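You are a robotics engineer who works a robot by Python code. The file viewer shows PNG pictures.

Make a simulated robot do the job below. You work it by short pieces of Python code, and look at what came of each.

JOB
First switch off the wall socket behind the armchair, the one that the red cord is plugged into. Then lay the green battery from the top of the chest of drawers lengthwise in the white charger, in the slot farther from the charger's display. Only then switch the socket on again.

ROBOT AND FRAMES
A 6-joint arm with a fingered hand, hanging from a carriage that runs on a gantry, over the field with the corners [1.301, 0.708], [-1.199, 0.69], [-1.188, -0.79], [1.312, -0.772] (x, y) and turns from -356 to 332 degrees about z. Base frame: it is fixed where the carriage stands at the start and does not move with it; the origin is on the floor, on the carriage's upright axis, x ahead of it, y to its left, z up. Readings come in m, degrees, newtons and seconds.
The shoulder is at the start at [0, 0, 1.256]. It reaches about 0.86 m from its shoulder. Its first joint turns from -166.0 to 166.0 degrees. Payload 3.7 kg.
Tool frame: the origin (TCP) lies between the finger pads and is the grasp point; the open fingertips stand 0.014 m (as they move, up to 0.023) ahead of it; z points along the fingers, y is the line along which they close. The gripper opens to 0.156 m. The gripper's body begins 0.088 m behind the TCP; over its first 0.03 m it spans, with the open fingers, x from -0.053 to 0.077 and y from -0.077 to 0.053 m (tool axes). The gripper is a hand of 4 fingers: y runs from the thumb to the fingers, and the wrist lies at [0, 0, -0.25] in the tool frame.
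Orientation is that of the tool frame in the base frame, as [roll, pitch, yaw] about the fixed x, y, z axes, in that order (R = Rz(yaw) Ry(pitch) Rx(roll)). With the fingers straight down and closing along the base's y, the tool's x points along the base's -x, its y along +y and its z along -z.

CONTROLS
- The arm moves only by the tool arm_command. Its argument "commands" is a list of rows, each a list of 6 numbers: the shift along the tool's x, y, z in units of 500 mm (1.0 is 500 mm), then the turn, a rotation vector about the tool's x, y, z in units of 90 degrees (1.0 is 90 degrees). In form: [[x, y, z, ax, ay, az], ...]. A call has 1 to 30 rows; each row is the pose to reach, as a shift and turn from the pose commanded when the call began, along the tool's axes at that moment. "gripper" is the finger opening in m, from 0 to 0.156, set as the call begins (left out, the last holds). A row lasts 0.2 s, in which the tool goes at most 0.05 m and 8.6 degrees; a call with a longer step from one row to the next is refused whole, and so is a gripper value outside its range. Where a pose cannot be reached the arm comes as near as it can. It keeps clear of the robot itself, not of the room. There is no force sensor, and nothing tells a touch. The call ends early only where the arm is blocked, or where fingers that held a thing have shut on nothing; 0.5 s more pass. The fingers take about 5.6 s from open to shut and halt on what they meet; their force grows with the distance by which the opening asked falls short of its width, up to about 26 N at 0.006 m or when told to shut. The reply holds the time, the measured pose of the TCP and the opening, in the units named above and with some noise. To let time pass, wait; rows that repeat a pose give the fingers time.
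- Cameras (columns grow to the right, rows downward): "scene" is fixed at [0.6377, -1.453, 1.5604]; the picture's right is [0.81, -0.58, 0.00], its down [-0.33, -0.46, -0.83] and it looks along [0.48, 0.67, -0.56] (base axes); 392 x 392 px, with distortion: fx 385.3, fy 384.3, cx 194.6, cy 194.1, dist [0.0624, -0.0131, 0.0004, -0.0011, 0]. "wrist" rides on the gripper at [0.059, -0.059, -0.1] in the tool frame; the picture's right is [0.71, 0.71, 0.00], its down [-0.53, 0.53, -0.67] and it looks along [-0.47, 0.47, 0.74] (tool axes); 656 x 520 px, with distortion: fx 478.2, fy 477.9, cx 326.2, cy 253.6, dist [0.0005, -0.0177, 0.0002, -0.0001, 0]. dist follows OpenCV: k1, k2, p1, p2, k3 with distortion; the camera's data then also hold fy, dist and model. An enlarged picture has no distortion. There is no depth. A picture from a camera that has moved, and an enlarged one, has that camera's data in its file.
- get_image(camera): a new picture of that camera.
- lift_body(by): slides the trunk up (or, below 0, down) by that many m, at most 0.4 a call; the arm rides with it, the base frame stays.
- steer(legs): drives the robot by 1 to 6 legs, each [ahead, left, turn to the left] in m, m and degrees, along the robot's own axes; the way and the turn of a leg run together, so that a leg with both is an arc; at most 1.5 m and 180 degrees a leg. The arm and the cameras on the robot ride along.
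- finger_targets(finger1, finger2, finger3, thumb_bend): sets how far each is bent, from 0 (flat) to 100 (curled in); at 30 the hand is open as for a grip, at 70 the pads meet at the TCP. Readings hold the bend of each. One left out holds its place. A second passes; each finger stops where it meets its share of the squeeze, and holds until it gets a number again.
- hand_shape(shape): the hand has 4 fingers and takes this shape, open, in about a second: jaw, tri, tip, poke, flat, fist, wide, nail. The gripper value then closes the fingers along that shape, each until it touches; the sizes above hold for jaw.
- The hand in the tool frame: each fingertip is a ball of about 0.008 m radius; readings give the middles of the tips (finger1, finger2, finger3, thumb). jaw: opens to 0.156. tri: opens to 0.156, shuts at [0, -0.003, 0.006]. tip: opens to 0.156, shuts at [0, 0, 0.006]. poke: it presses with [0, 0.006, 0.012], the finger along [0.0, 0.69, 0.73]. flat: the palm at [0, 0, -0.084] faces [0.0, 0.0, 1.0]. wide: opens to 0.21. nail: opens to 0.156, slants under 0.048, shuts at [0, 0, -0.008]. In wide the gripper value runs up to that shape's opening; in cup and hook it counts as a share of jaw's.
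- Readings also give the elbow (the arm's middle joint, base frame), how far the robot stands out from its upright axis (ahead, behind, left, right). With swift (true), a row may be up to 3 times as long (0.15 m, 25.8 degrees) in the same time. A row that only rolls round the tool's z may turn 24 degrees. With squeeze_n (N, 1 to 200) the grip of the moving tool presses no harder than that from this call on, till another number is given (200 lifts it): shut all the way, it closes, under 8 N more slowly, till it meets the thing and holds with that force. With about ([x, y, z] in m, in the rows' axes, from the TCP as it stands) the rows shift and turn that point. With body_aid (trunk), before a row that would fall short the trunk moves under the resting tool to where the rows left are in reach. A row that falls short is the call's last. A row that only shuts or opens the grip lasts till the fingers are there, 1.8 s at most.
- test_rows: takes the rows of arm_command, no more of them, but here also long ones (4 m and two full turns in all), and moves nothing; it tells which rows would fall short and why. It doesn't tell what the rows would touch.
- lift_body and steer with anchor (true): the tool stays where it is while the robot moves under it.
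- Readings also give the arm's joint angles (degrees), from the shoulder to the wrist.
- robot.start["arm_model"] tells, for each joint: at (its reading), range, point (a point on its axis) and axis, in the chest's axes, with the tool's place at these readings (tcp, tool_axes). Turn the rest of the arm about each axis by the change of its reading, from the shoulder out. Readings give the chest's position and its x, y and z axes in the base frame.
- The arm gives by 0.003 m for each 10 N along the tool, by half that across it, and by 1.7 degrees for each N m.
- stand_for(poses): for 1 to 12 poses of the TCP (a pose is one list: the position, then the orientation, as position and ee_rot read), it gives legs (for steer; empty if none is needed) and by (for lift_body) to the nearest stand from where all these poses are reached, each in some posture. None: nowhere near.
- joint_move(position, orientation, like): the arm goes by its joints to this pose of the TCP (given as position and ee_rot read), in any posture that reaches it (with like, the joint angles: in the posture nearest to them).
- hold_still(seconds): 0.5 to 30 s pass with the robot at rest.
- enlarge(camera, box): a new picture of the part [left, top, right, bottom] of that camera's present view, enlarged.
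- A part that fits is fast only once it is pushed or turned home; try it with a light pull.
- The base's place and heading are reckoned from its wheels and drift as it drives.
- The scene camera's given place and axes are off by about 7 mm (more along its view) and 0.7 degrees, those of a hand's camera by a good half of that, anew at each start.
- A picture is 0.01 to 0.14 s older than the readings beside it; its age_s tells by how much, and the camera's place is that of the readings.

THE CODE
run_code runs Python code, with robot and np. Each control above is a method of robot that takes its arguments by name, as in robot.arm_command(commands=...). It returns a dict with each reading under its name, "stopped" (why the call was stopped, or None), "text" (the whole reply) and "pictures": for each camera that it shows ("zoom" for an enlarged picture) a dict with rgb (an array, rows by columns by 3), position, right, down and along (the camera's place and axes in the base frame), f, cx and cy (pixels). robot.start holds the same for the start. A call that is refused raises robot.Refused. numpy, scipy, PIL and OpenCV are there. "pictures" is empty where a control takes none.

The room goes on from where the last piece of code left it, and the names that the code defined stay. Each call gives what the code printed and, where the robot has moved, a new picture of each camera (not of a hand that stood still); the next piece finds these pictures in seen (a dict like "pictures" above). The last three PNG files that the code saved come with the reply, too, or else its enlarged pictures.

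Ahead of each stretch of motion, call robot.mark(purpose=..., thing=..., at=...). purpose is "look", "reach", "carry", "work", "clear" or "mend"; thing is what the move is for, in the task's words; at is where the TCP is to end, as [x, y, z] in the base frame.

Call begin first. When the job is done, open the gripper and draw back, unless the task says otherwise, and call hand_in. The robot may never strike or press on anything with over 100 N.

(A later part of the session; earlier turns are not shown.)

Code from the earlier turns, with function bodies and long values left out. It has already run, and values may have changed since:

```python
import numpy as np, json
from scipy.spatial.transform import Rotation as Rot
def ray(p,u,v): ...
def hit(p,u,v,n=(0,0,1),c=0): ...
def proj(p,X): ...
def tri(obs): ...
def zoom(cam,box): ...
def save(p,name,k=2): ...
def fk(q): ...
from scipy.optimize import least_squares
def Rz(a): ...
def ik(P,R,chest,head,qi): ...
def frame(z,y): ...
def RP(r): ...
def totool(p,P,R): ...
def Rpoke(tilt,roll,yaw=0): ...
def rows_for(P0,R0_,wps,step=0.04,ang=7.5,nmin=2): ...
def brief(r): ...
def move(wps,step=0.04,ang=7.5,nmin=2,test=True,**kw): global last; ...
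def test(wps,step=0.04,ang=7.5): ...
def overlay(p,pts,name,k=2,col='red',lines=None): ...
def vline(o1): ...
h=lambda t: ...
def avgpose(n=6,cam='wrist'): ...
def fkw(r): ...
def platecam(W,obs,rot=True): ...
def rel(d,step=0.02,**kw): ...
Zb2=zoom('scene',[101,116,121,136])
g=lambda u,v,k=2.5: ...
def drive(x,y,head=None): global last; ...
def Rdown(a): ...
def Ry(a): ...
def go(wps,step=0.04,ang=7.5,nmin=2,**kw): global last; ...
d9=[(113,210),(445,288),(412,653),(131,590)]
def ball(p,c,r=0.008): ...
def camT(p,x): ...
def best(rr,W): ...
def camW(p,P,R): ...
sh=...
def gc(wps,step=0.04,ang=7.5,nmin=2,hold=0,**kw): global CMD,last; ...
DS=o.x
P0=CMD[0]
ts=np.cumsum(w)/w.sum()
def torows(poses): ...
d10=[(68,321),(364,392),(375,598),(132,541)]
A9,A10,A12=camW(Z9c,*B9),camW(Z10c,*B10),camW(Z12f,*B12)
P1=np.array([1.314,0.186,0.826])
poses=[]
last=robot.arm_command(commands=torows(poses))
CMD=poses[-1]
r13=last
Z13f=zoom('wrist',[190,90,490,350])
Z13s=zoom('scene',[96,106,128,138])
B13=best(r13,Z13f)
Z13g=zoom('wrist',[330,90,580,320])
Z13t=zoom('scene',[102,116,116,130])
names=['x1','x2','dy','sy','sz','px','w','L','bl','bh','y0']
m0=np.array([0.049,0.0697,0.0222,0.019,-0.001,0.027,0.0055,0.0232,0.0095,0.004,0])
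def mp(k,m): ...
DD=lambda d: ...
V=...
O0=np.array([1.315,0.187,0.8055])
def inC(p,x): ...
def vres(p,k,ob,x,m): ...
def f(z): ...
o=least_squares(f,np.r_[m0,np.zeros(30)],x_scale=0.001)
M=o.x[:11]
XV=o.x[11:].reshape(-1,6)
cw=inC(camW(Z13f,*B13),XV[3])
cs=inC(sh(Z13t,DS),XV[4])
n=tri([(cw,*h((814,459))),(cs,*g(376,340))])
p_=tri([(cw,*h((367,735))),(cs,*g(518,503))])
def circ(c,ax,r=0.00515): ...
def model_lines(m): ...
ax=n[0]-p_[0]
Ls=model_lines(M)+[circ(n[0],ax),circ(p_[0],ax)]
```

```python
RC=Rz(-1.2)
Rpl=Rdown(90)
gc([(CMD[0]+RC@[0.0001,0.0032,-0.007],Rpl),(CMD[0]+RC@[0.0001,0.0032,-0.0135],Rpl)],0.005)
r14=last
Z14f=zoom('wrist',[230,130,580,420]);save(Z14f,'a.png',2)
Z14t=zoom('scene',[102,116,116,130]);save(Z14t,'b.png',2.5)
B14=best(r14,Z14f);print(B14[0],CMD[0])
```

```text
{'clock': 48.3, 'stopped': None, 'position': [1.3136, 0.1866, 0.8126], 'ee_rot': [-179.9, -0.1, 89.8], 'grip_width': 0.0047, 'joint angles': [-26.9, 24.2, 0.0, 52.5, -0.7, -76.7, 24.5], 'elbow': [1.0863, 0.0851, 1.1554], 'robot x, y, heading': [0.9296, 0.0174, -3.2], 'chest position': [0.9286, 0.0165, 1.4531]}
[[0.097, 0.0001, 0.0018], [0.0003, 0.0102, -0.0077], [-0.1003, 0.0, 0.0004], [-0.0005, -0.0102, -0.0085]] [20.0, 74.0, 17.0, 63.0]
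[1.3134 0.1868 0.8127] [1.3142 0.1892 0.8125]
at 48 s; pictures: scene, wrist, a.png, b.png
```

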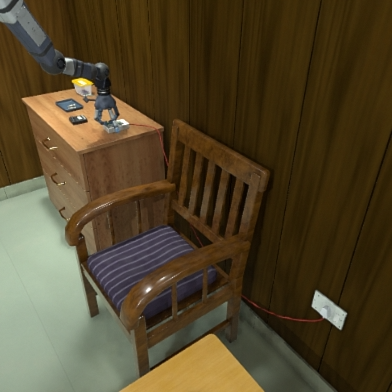

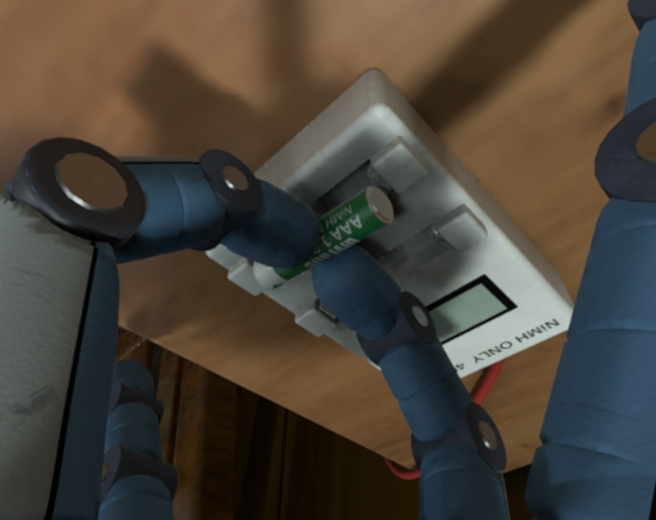

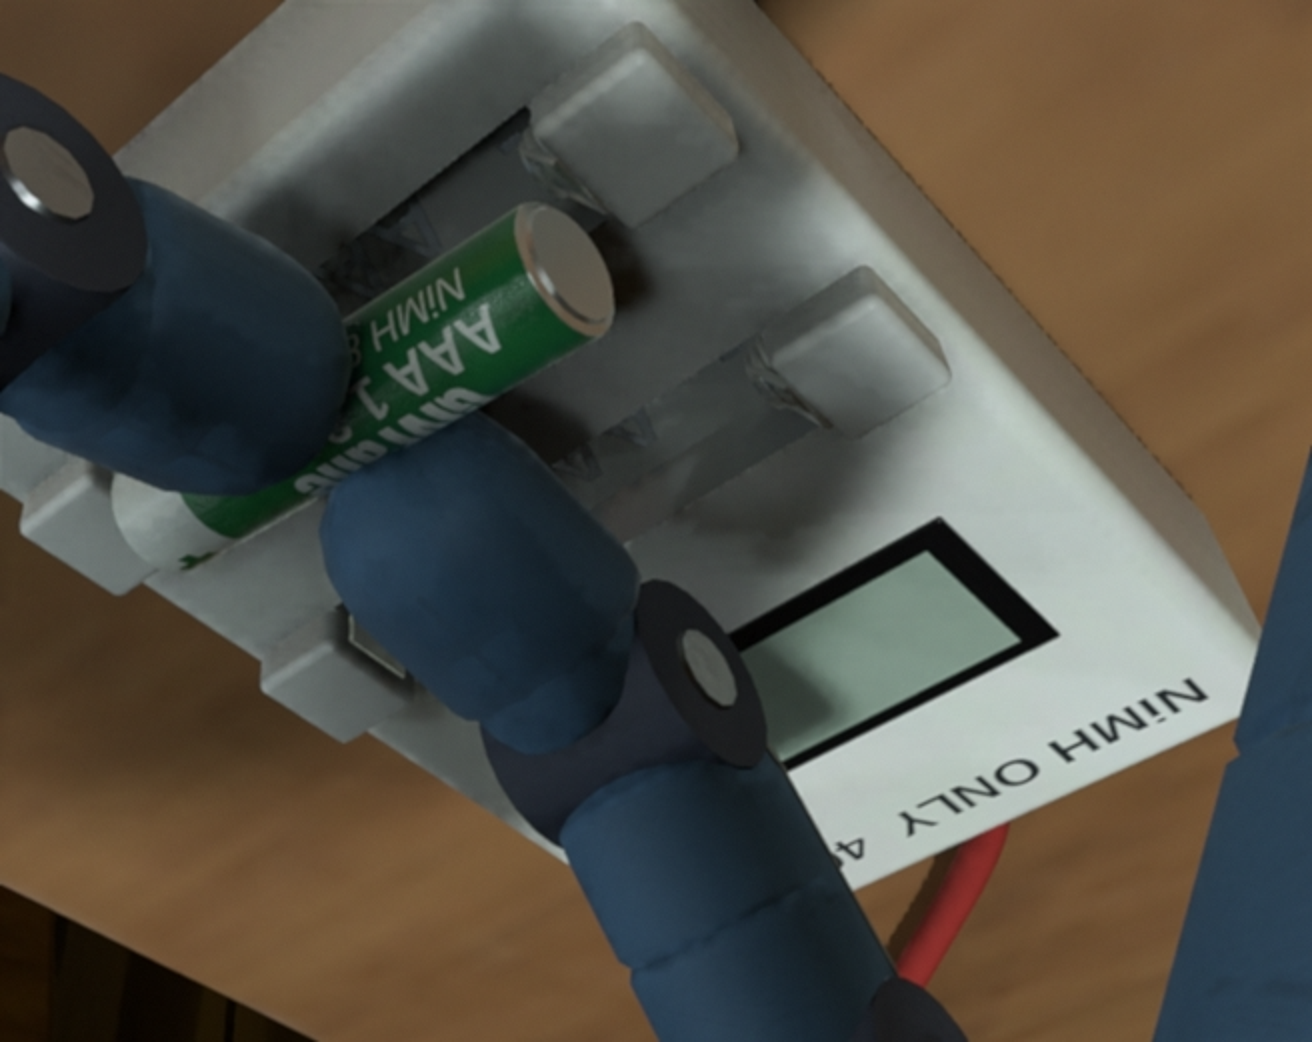

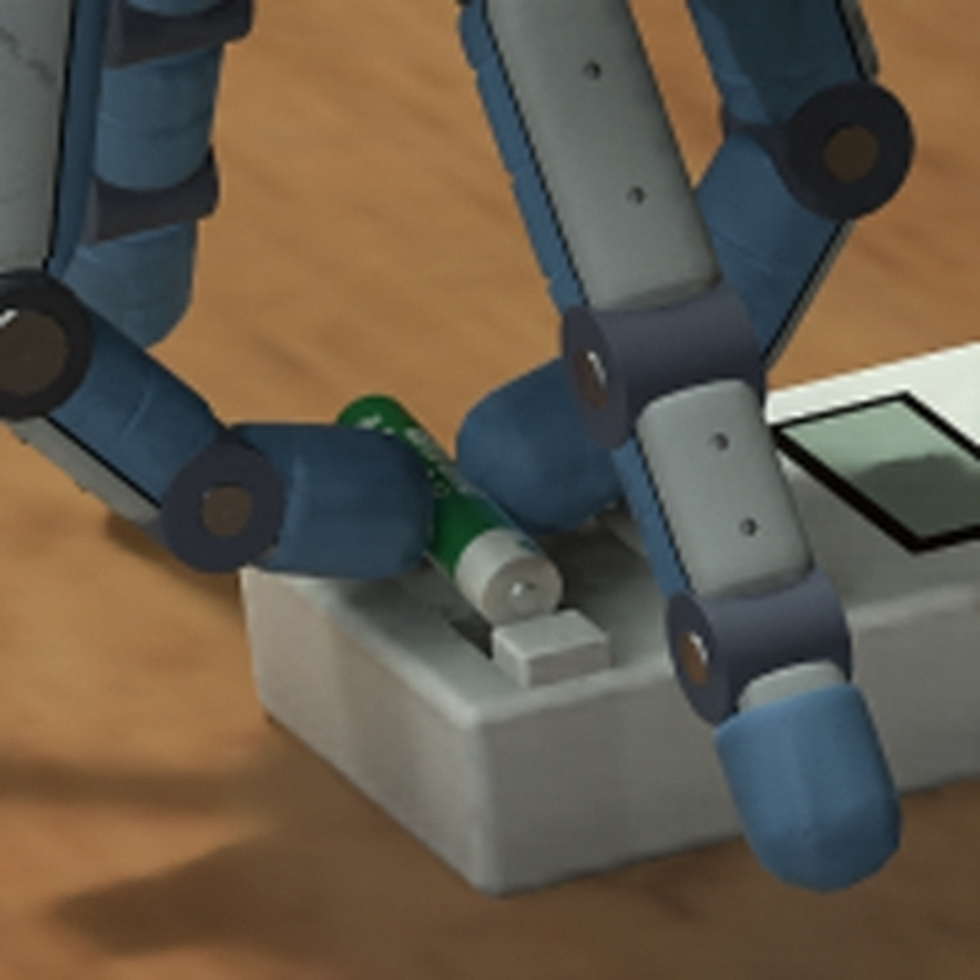

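```python
def fitcam(p,k,ob,x0=None):
    x0=XV[3] if x0 is None else x0
    o=least_squares(lambda x:np.r_[vres(p,k,ob,x,M),(x[3:5]-x0[3:5])/0.004],x0,x_scale=0.001)
    print('fit',O0+o.x[:3],np.degrees(o.x[3:]),np.sqrt(np.mean(o.fun**2)).round(2));return inC(p,o.x),o.x
cw,x14=fitcam(camW(Z14f,*B14),2,{'0si-':(533,131),'0so-':(641,47),'0so+':(741,151),'0si+':(632,231),'1si-':(770,358),'1so-':(876,292),'1so+':(953,379),'1si+':(853,442),'D2':(939,517),'D3':(1060,634),'E':(527,107),'0po-':(19,531),'0po+':(118,597),'1po-':(260,688),'1po+':(343,744)})
cs=inC(sh(Z14t,DS),XV[4])
n=tri([(cw,*h((565,269))),(cs,*g(375,433))]);p_=tri([(cw,*h((163,514))),(cs,*g(522,591))])
print(n,p_,np.linalg.norm(n[0]-p_[0]));print('tcp above top',B14[0]-O0-x14[:3])
ax=n[0]-p_[0]
Ls=model_lines(M)+[circ(n[0],ax),circ(p_[0],ax)]
overlay(cw,[],'a.png',2,lines=Ls)
```

```text
fit [1.3127 0.1884 0.8082] [ 0.2137 -0.0664 -1.3739] 0.95
(array([-0.    ,  0.0206,  0.0121]), array([0.0001, 0.0001])) (array([-0.    , -0.0201,  0.0067]), array([0.0002, 0.0002])) 0.041082341110005395
tcp above top [ 0.0007 -0.0015  0.0044]
at 48 s; pictures: a.png
```

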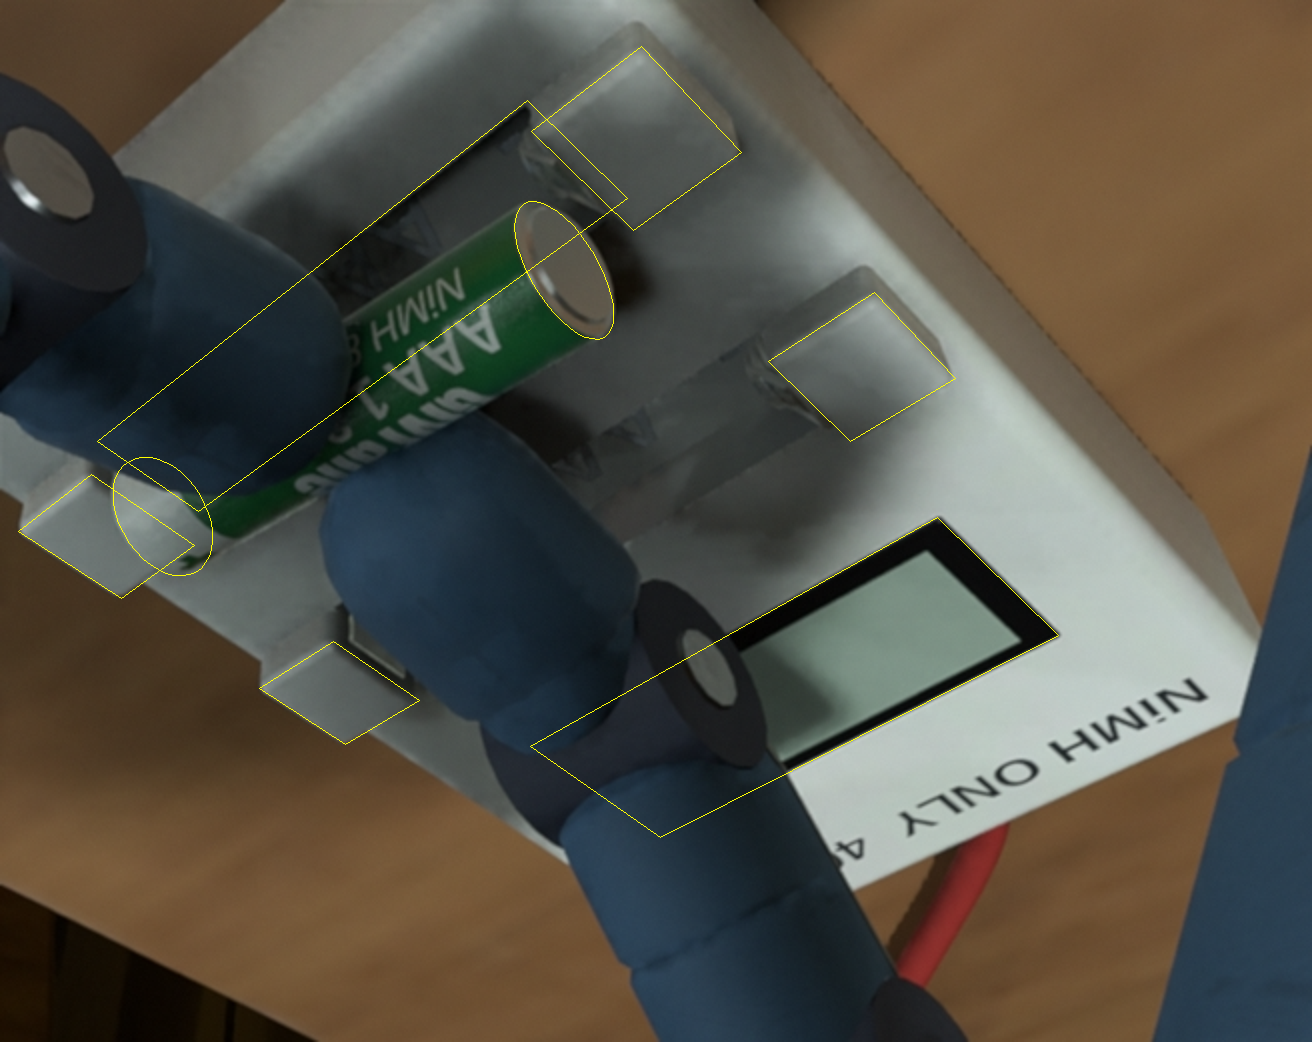

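```python
gc([(CMD[0]+RC@[0,-0.0004,-0.0043],Rpl)],0.003)
last=robot.arm_command(commands=[[0]*6],gripper=0.02);brief(last);print(last['fingertips'],last['bend'])
r15=last
Z15f=zoom('wrist',[230,130,580,420]);save(Z15f,'a.png',2)
Z15t=zoom('scene',[102,116,116,130]);save(Z15t,'b.png',2.5)
B15=best(r15,Z15f);print(B15[0],CMD[0])
```

```text
{'clock': 49.1, 'stopped': None, 'position': [1.3121, 0.186, 0.809], 'ee_rot': [-179.9, -0.1, 89.8], 'grip_width': 0.0047, 'joint angles': [-26.9, 24.5, 0.0, 51.0, -0.6, -75.5, 24.5], 'elbow': [1.089, 0.0852, 1.1595], 'robot x, y, heading': [0.9296, 0.0174, -3.2], 'chest position': [0.9286, 0.0166, 1.4531]}
[[0.097, 0.0001, 0.0018], [0.0003, 0.0102, -0.0077], [-0.1003, 0.0, 0.0004], [-0.0005, -0.0102, -0.0085]] [20.0, 74.0, 17.0, 63.0]
{'clock': 50.8, 'stopped': None, 'position': [1.3128, 0.1861, 0.8074], 'ee_rot': [-179.9, -0.1, 89.8], 'grip_width': 0.0196, 'joint angles': [-26.9, 24.6, 0.0, 50.6, -0.6, -75.2, 24.4], 'elbow': [1.0857, 0.0834, 1.1615], 'robot x, y, heading': [0.9296, 0.0174, -3.2], 'chest position': [0.9286, 0.0166, 1.4531]}
[[0.1116, -0.0001, -0.0087], [-0.0002, 0.0182, -0.0081], [-0.1091, -0.0005, -0.0072], [0.0001, -0.0187, -0.0078]] [6.0, 71.0, 8.0, 59.0]
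[1.313  0.1871 0.8072] [1.3142 0.1888 0.8082]
at 51 s; pictures: scene, wrist, a.png, b.png
```

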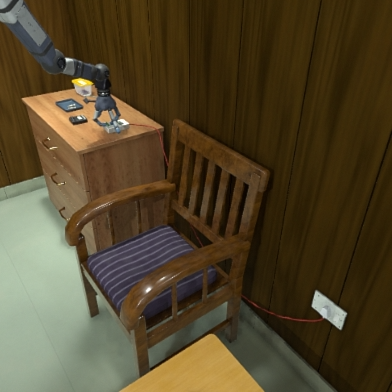

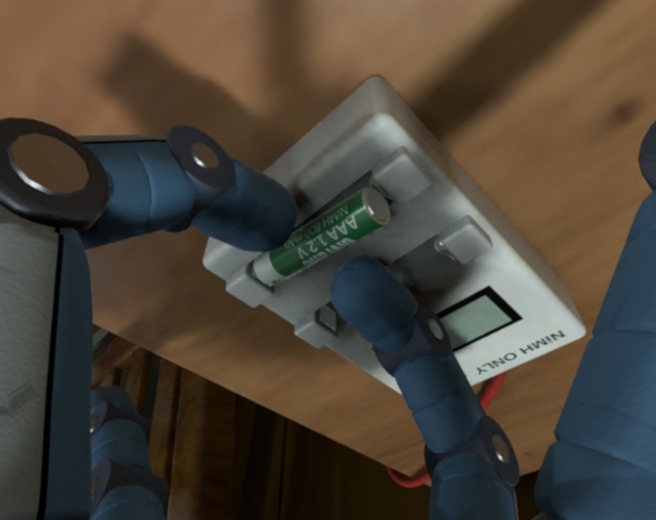

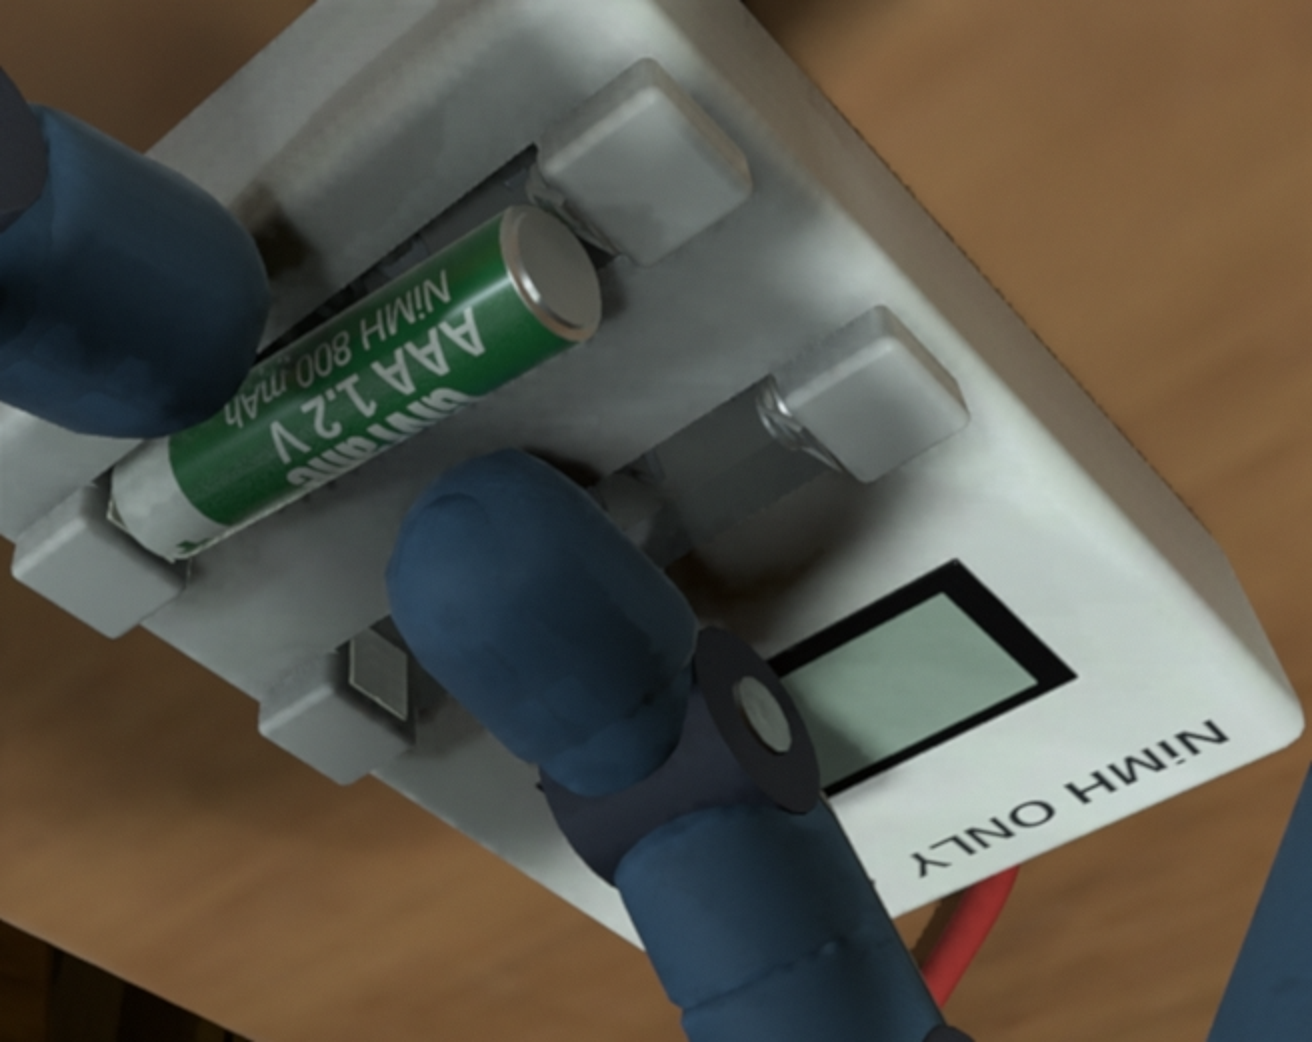

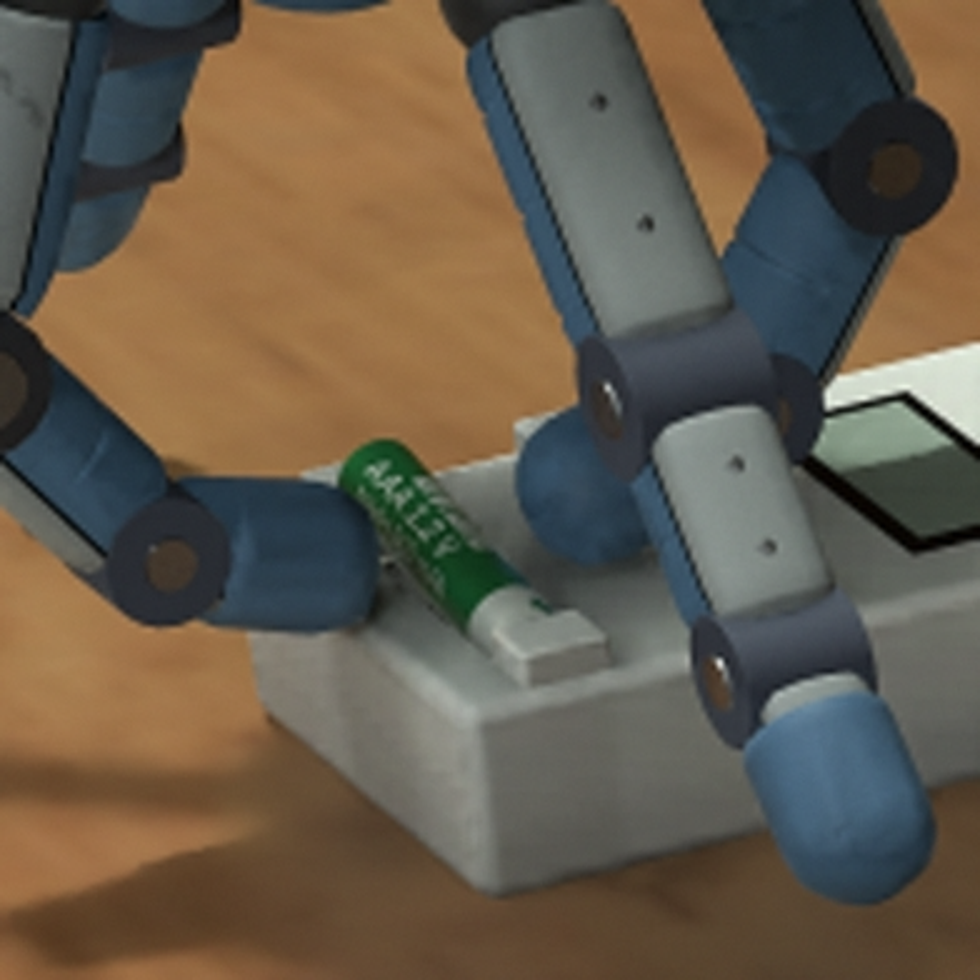

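```python
cw,x15=fitcam(camW(Z15f,*B15),2,{'0si-':(541,168),'0so-':(653,83),'0so+':(756,188),'0si+':(644,270),'1si-':(783,402),'1so-':(893,334),'1so+':(973,422),'1si+':(869,486),'D2':(955,559),'D3':(1078,677),'E':(535,143),'0po-':(10,572),'0po+':(113,640),'1po-':(258,730),'1po+':(343,787)})
cs=inC(sh(Z15t,DS),XV[4])
n=tri([(cw,*h((551,274))),(cs,*g(379,476))]);p_=hit(cw,*h((158,502)),(1,0,0),0)
print(n,p_,np.linalg.norm(n[0]-p_));print('tcp above top',B15[0]-O0-x15[:3])
ax=n[0]-p_
Ls=model_lines(M)+[circ(n[0],ax),circ(p_,ax)]
overlay(cw,[],'a.png',2,lines=Ls);overlay(cs,[],'b.png',2.5,lines=Ls)
```

```text
fit [1.3122 0.1888 0.8077] [ 0.2075 -0.1949 -1.5017] 0.88
(array([-0.0006,  0.0195,  0.0072]), array([0.0001, 0.0001])) [ 0.     -0.0214 -0.0006] 0.041615511531936426
tcp above top [ 0.0008 -0.0018 -0.0006]
at 51 s; pictures: a.png, b.png
```

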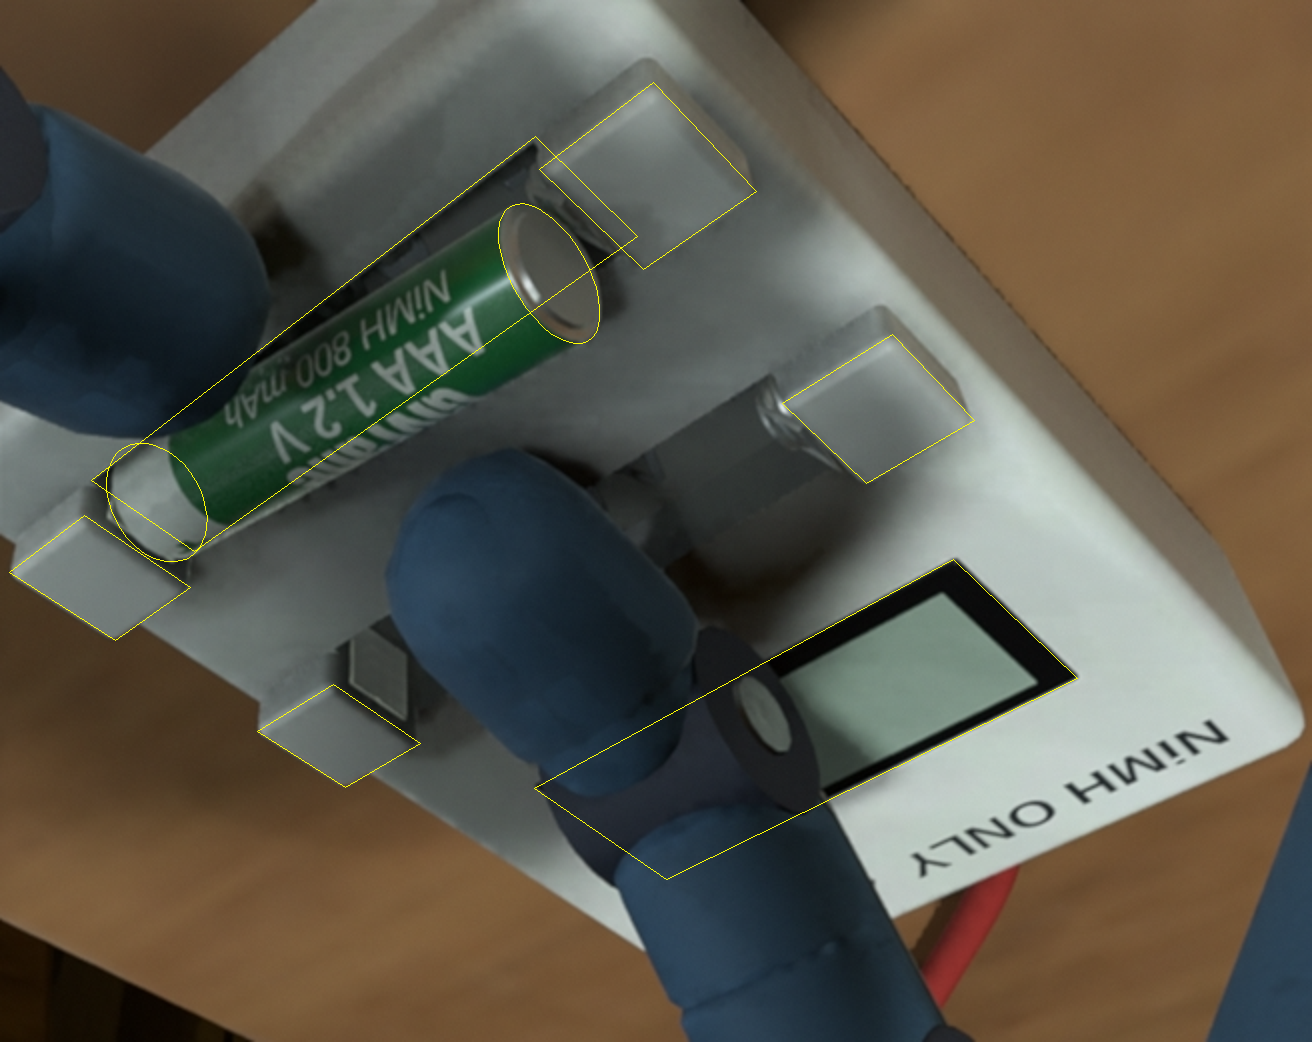

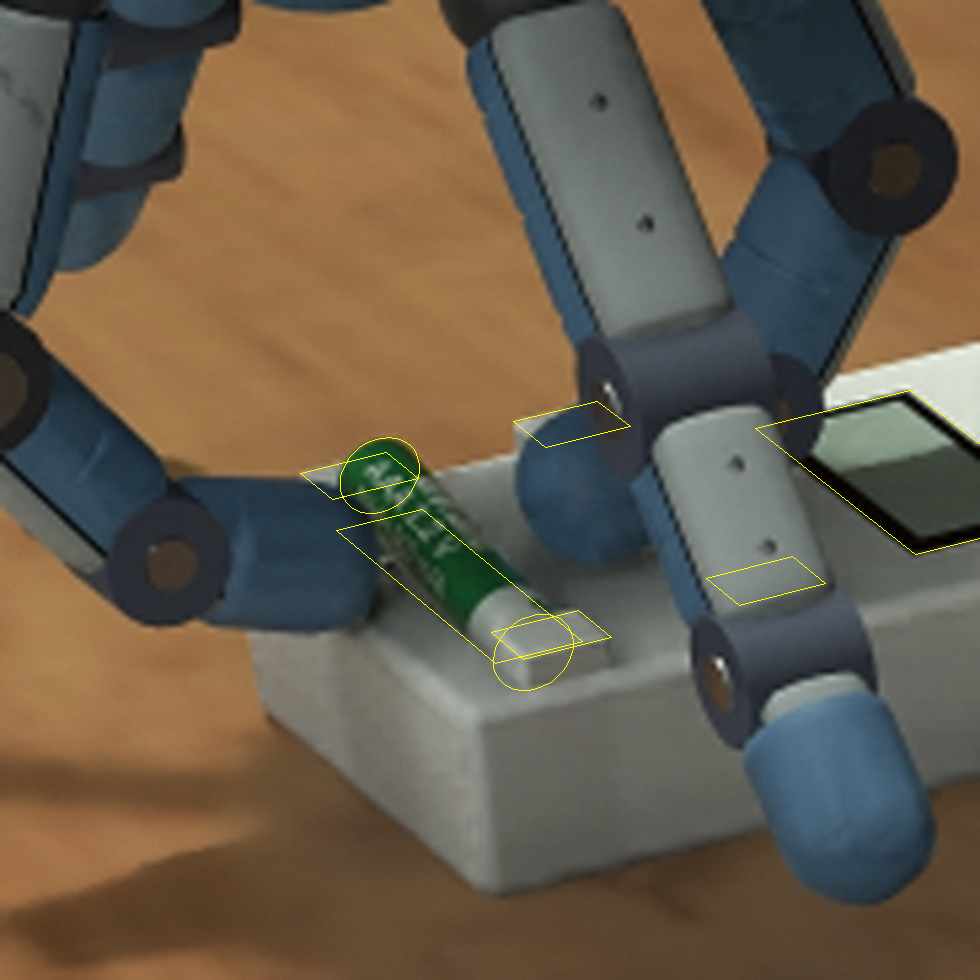

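```python
robot.mark(purpose='work',thing='green battery (press home in the slot)',at=[1.312,0.200,0.824])
gc([(CMD[0]+RC@[0,0.0,0.012],Rpl),(CMD[0]+RC@[-0.002,0.0135,0.040],Rpl)],0.014,squeeze_n=200)
last=robot.hand_shape(shape='poke');brief(last);print(last['fingertips'],last['bend'])
r16=last
Z16f=zoom('wrist',[200,40,550,330]);save(Z16f,'a.png',2)
Z16t=zoom('scene',[102,114,116,128]);save(Z16t,'b.png',2.5)
B16=best(r16,Z16f);print(B16[0],CMD[0])
```

```text
{'clock': 52.2, 'stopped': None, 'position': [1.3127, 0.1997, 0.848], 'ee_rot': [180.0, -0.1, 89.8], 'grip_width': 0.0197, 'joint angles': [-28.4, 22.8, 0.0, 62.7, -1.8, -85.4, 27.1], 'elbow': [1.0742, 0.0825, 1.1528], 'robot x, y, heading': [0.9296, 0.0174, -3.2], 'chest position': [0.9286, 0.0166, 1.4531]}
[[0.1122, 0.0004, -0.008], [-0.0002, 0.0182, -0.0081], [-0.1096, 0.0009, -0.0069], [0.0001, -0.0187, -0.0078]] [6.0, 71.0, 8.0, 59.0]
{'clock': 53.8, 'stopped': None, 'position': [1.3128, 0.1996, 0.848], 'ee_rot': [-179.9, -0.1, 89.8], 'grip_width': 0.0001, 'joint angles': [-28.3, 22.8, 0.0, 62.6, -2.0, -85.4, 27.2], 'elbow': [1.0792, 0.0835, 1.1521], 'robot x, y, heading': [0.9296, 0.0174, -3.2], 'chest position': [0.9286, 0.0166, 1.4531]}
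[[0.0207, 0.0002, -0.0312], [-0.0002, 0.0205, -0.0312], [-0.0207, 0.0004, -0.0287], [0.0002, 0.0024, 0.005]] [78.0, 77.0, 76.0, 92.0]
[1.3131 0.2001 0.8478] [1.3124 0.2023 0.8482]
at 54 s; pictures: scene, wrist, a.png, b.png
```

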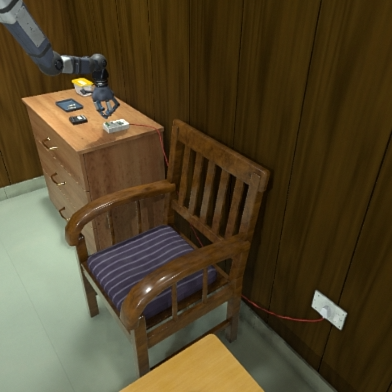

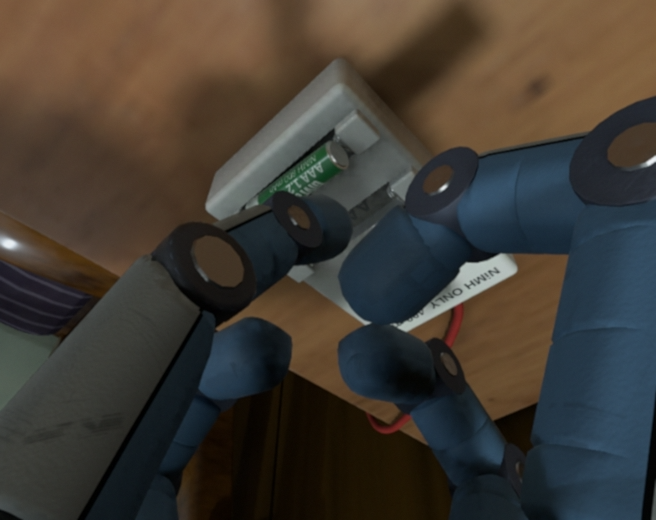

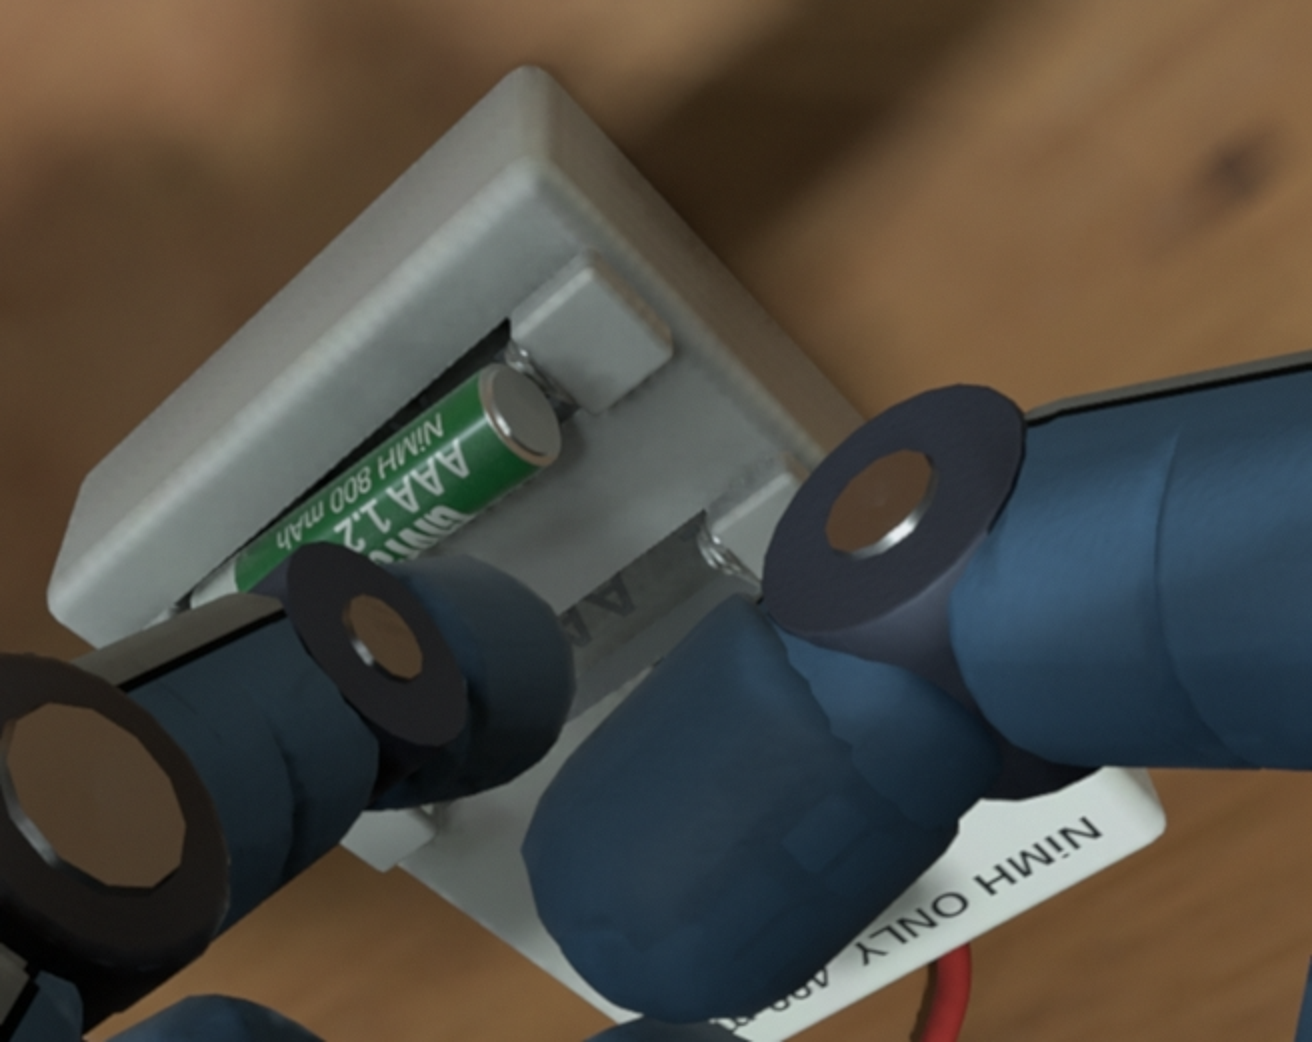

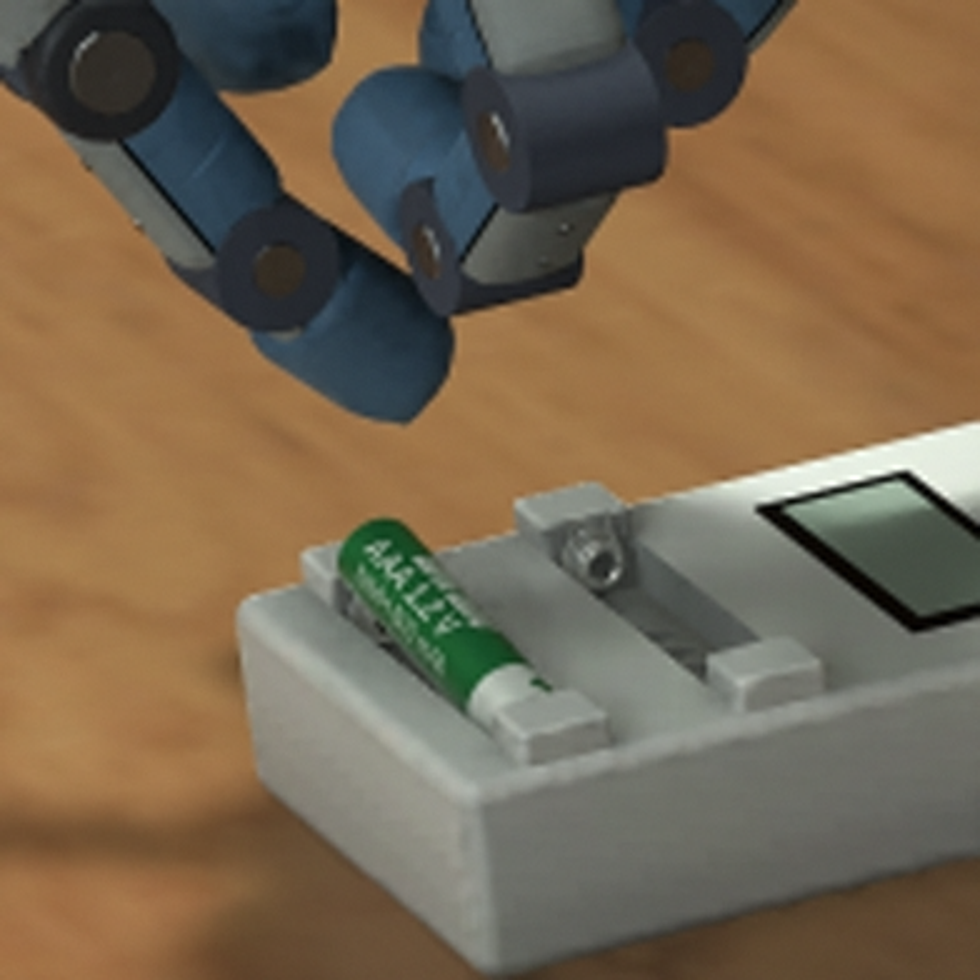

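```python
cs=inC(sh(Z16t,DS),XV[4])
cw,x16=fitcam(camW(Z16f,*B16),2,{'0si-':(513,336),'0so-':(592,266),'0so+':(676,352),'0si+':(593,417),'1si-':(711,530),'1so-':(787,470),'E':(507,317),'1po+':(385,873)},x15)
print('tcp',B16[0]-O0-x16[:3])
for y in [0.010,0.0115,0.013]: print(hit(cs,*g(407,422),(0,1,0),y))
# thumb distal joint, both side discs
def f(X): return np.r_[(proj(cw,X+[0,0.0087,0])[0]-h((383,636))),(proj(cs,X-[0,0.0087,0])[0]-g(281,268))]
o=least_squares(f,np.array([-0.015,0.012,0.06]));print(o.x,o.fun)
```

```text
fit [1.3134 0.1889 0.8079] [ 0.1235 -0.1679 -1.4134] 0.72
tcp [-0.0004  0.0112  0.0398]
[0.0014 0.01   0.0271]
[0.002  0.0115 0.0264]
[0.0026 0.013  0.0257]
[-0.0147  0.0112  0.0527] [ 0.2434  0.4018 -0.8373  0.6819]
at 54 s; pictures: none, as the robot has not moved
```

```python
Pa=CMD[0].copy()
poses=[(Pa+RC@np.array(d)/1000,Rpl) for d in [(-1,0.4,-4),(-2.2,0.9,-9),(-2.5,1,-13),(-2.5,1,-16),(-2.5,1.2,-18.5),(-2.5,1.5,-21),(-2.5,1.8,-23),(-2.5,2,-24.5)]]
last=robot.arm_command(commands=torows(poses));CMD=poses[-1];brief(last);print(last['fingertips'],last['bend'])
r17=last
Z17f=zoom('wrist',[200,100,500,350]);save(Z17f,'a.png',2)
Z17t=zoom('scene',[102,116,116,130]);save(Z17t,'b.png',2.5)
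B17=best(r17,Z17f);print(B17[0],CMD[0])
```

```text
{'clock': 55.9, 'stopped': None, 'position': [1.3097, 0.2023, 0.8246], 'ee_rot': [-179.9, -0.1, 89.8], 'grip_width': 0.0001, 'joint angles': [-28.9, 24.1, 0.0, 55.3, -0.9, -79.4, 26.8], 'elbow': [1.0845, 0.0893, 1.1553], 'robot x, y, heading': [0.9296, 0.0174, -3.2], 'chest position': [0.9286, 0.0166, 1.4531]}
[[0.0229, 0.0011, -0.0317], [-0.0001, 0.0227, -0.0322], [-0.023, -0.0003, -0.0314], [0.0003, -0.0012, 0.0069]] [76.0, 76.0, 76.0, 91.0]
[1.3104 0.2027 0.8239] [1.31   0.2044 0.8237]
at 56 s; pictures: scene, wrist, a.png, b.png
```

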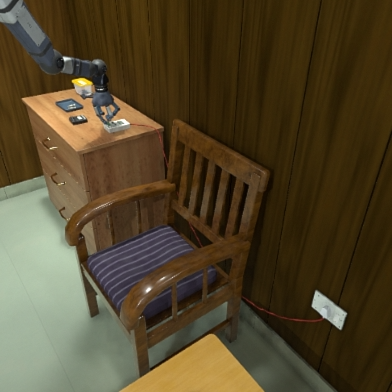

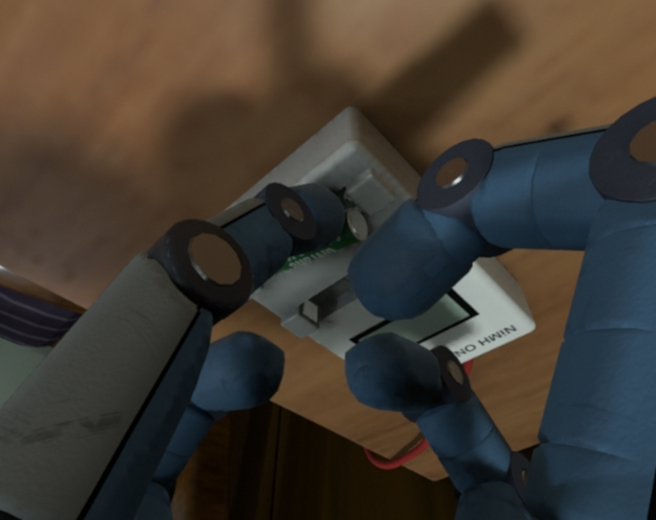

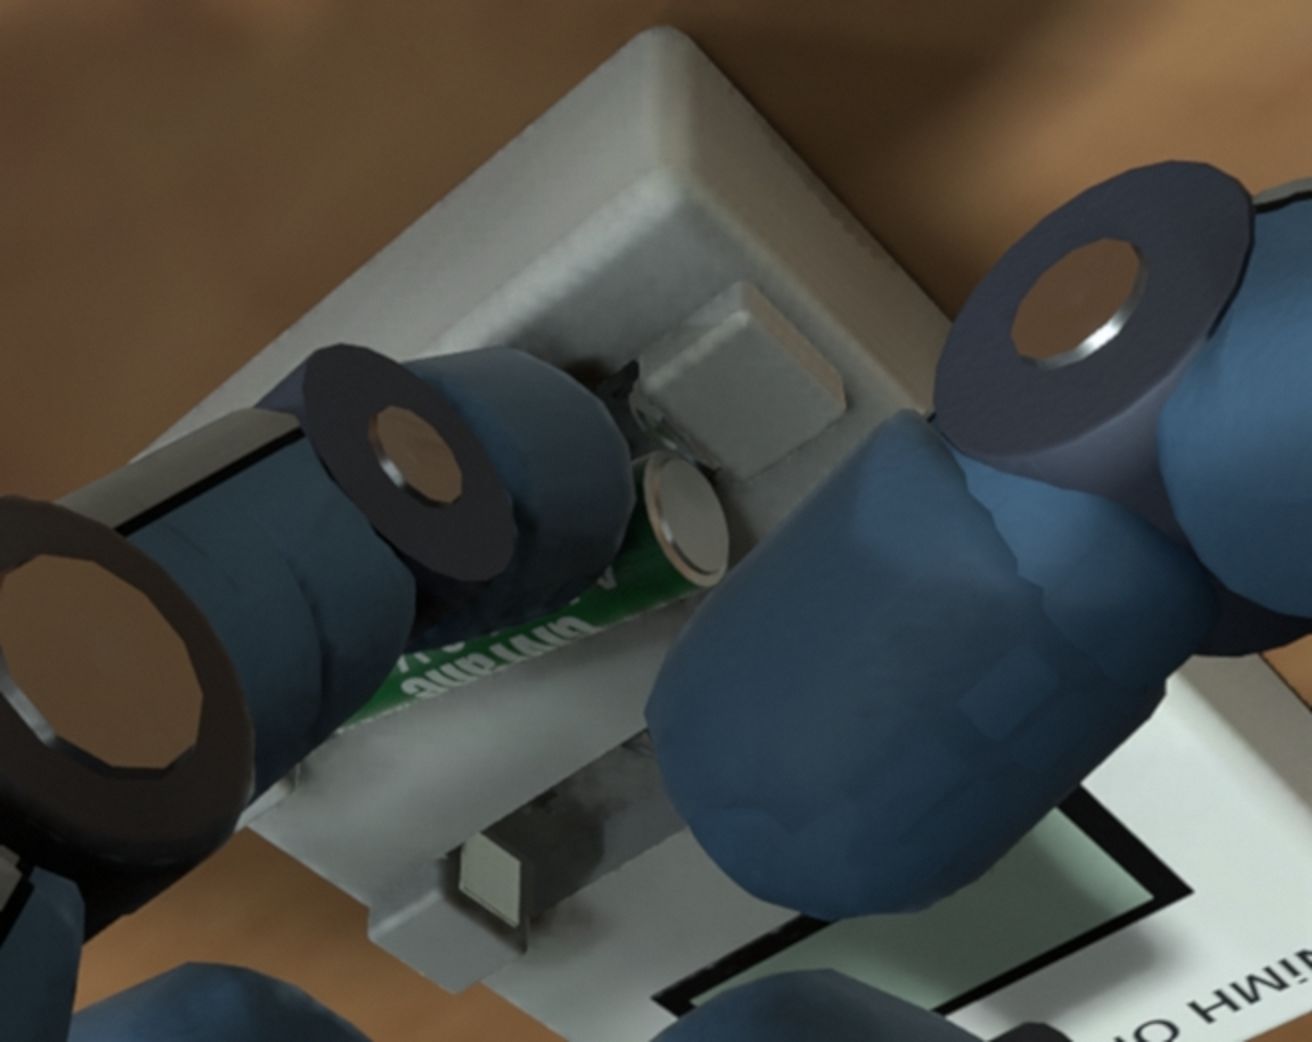

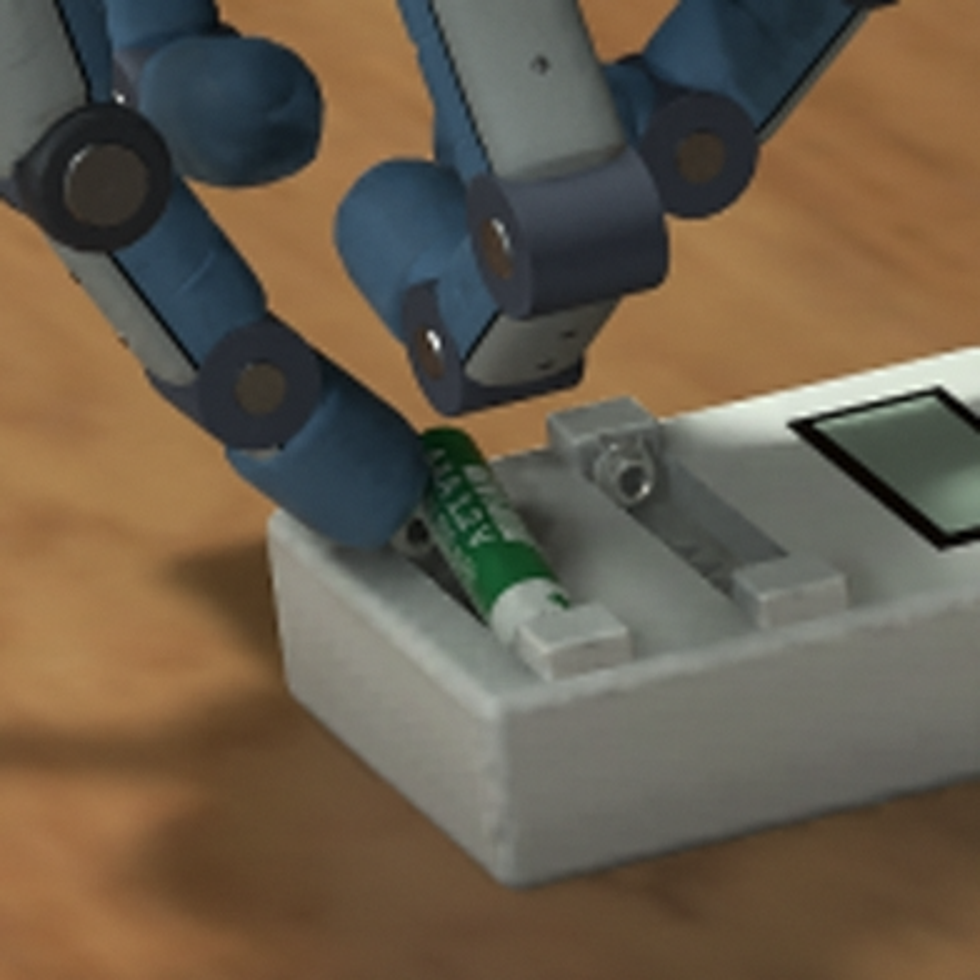

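```python
cw,x17=fitcam(camW(Z17f,*B17),2,{'0si-':(643,393),'0so-':(746,312),'0so+':(849,408),'0si+':(743,482),'E':(636,359),'1po-':(366,938),'1po+':(456,996),'D1':(650,998),'D3':(1195,891)},x15)
cs,xs17=fitcam(sh(Z17t,DS),2.5,{'D2':(787,425),'D3':(941,386),'D1':(943,550),'S1':(632,483),'0pi-':(519,625),'0pi+':(601,604),'0po+':(631,629),'0po-':(550,652),'1pi-':(731,573),'1po-':(759,598),'1po+':(845,576),'1so-':(546,412),'1so+':(630,396)},XV[4])
n=tri([(cw,*h((686,518))),(cs,*g(442,466))]);print(n)
def f(X): return np.r_[(proj(cw,X+[0,0.0087,0])[0]-h((416,455))),(proj(cs,X-[0,0.0087,0])[0]-g(262,386))]
o=least_squares(f,np.array([-0.015,0.012,0.06]));print('joint',o.x,o.fun)
print('tip',hit(cs,*g(378,547),(0,1,0),o.x[1]))
```

```text
fit [1.3167 0.1894 0.8081] [ 0.1828  0.0997 -2.4903] 1.09
fit [1.3246 0.2022 0.7977] [ 0.1888  0.1027 -2.2649] 0.92
(array([0.0034, 0.0194, 0.0065]), array([0.0001, 0.0001]))
joint [-0.0236  0.0131  0.0283] [ 0.4052  0.6561 -1.6599  1.3184]
tip [-0.0083  0.0131  0.0011]
at 56 s; pictures: none, as the robot has not moved
```

```python
robot.mark(purpose='mend',thing='green battery (press home in the slot)',at=[1.320,0.202,0.826])
RC=Rz(-2.4);Pa=CMD[0].copy()
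poses=[(Pa+RC@np.array(d)/1000,Rpl) for d in [(0,0,4),(0.3,0,9),(2,-0.3,13),(6,-0.7,14),(10,-1,13.5)]]
last=robot.arm_command(commands=torows(poses));CMD=poses[-1];brief(last);print(last['fingertips'],last['bend'])
r18=last
Z18f=zoom('wrist',[200,80,500,330]);save(Z18f,'a.png',2)
Z18t=zoom('scene',[102,116,116,130]);save(Z18t,'b.png',2.5)
B18=best(r18,Z18f);print(B18[0],CMD[0])
```

```text
{'clock': 57.3, 'stopped': None, 'position': [1.3191, 0.1999, 0.8367], 'ee_rot': [-179.9, -0.1, 89.8], 'grip_width': 0.0001, 'joint angles': [-28.1, 25.1, 0.0, 56.4, -1.1, -81.5, 26.2], 'elbow': [1.0893, 0.0897, 1.1597], 'robot x, y, heading': [0.9296, 0.0174, -3.2], 'chest position': [0.9286, 0.0165, 1.4531]}
[[0.0229, 0.0011, -0.0317], [-0.0001, 0.0227, -0.0322], [-0.023, -0.0003, -0.0314], [-0.0002, 0.0002, 0.0065]] [76.0, 76.0, 76.0, 90.0]
[1.3197 0.2003 0.8363] [1.3199 0.203  0.8372]
at 57 s; pictures: scene, wrist, a.png, b.png
```

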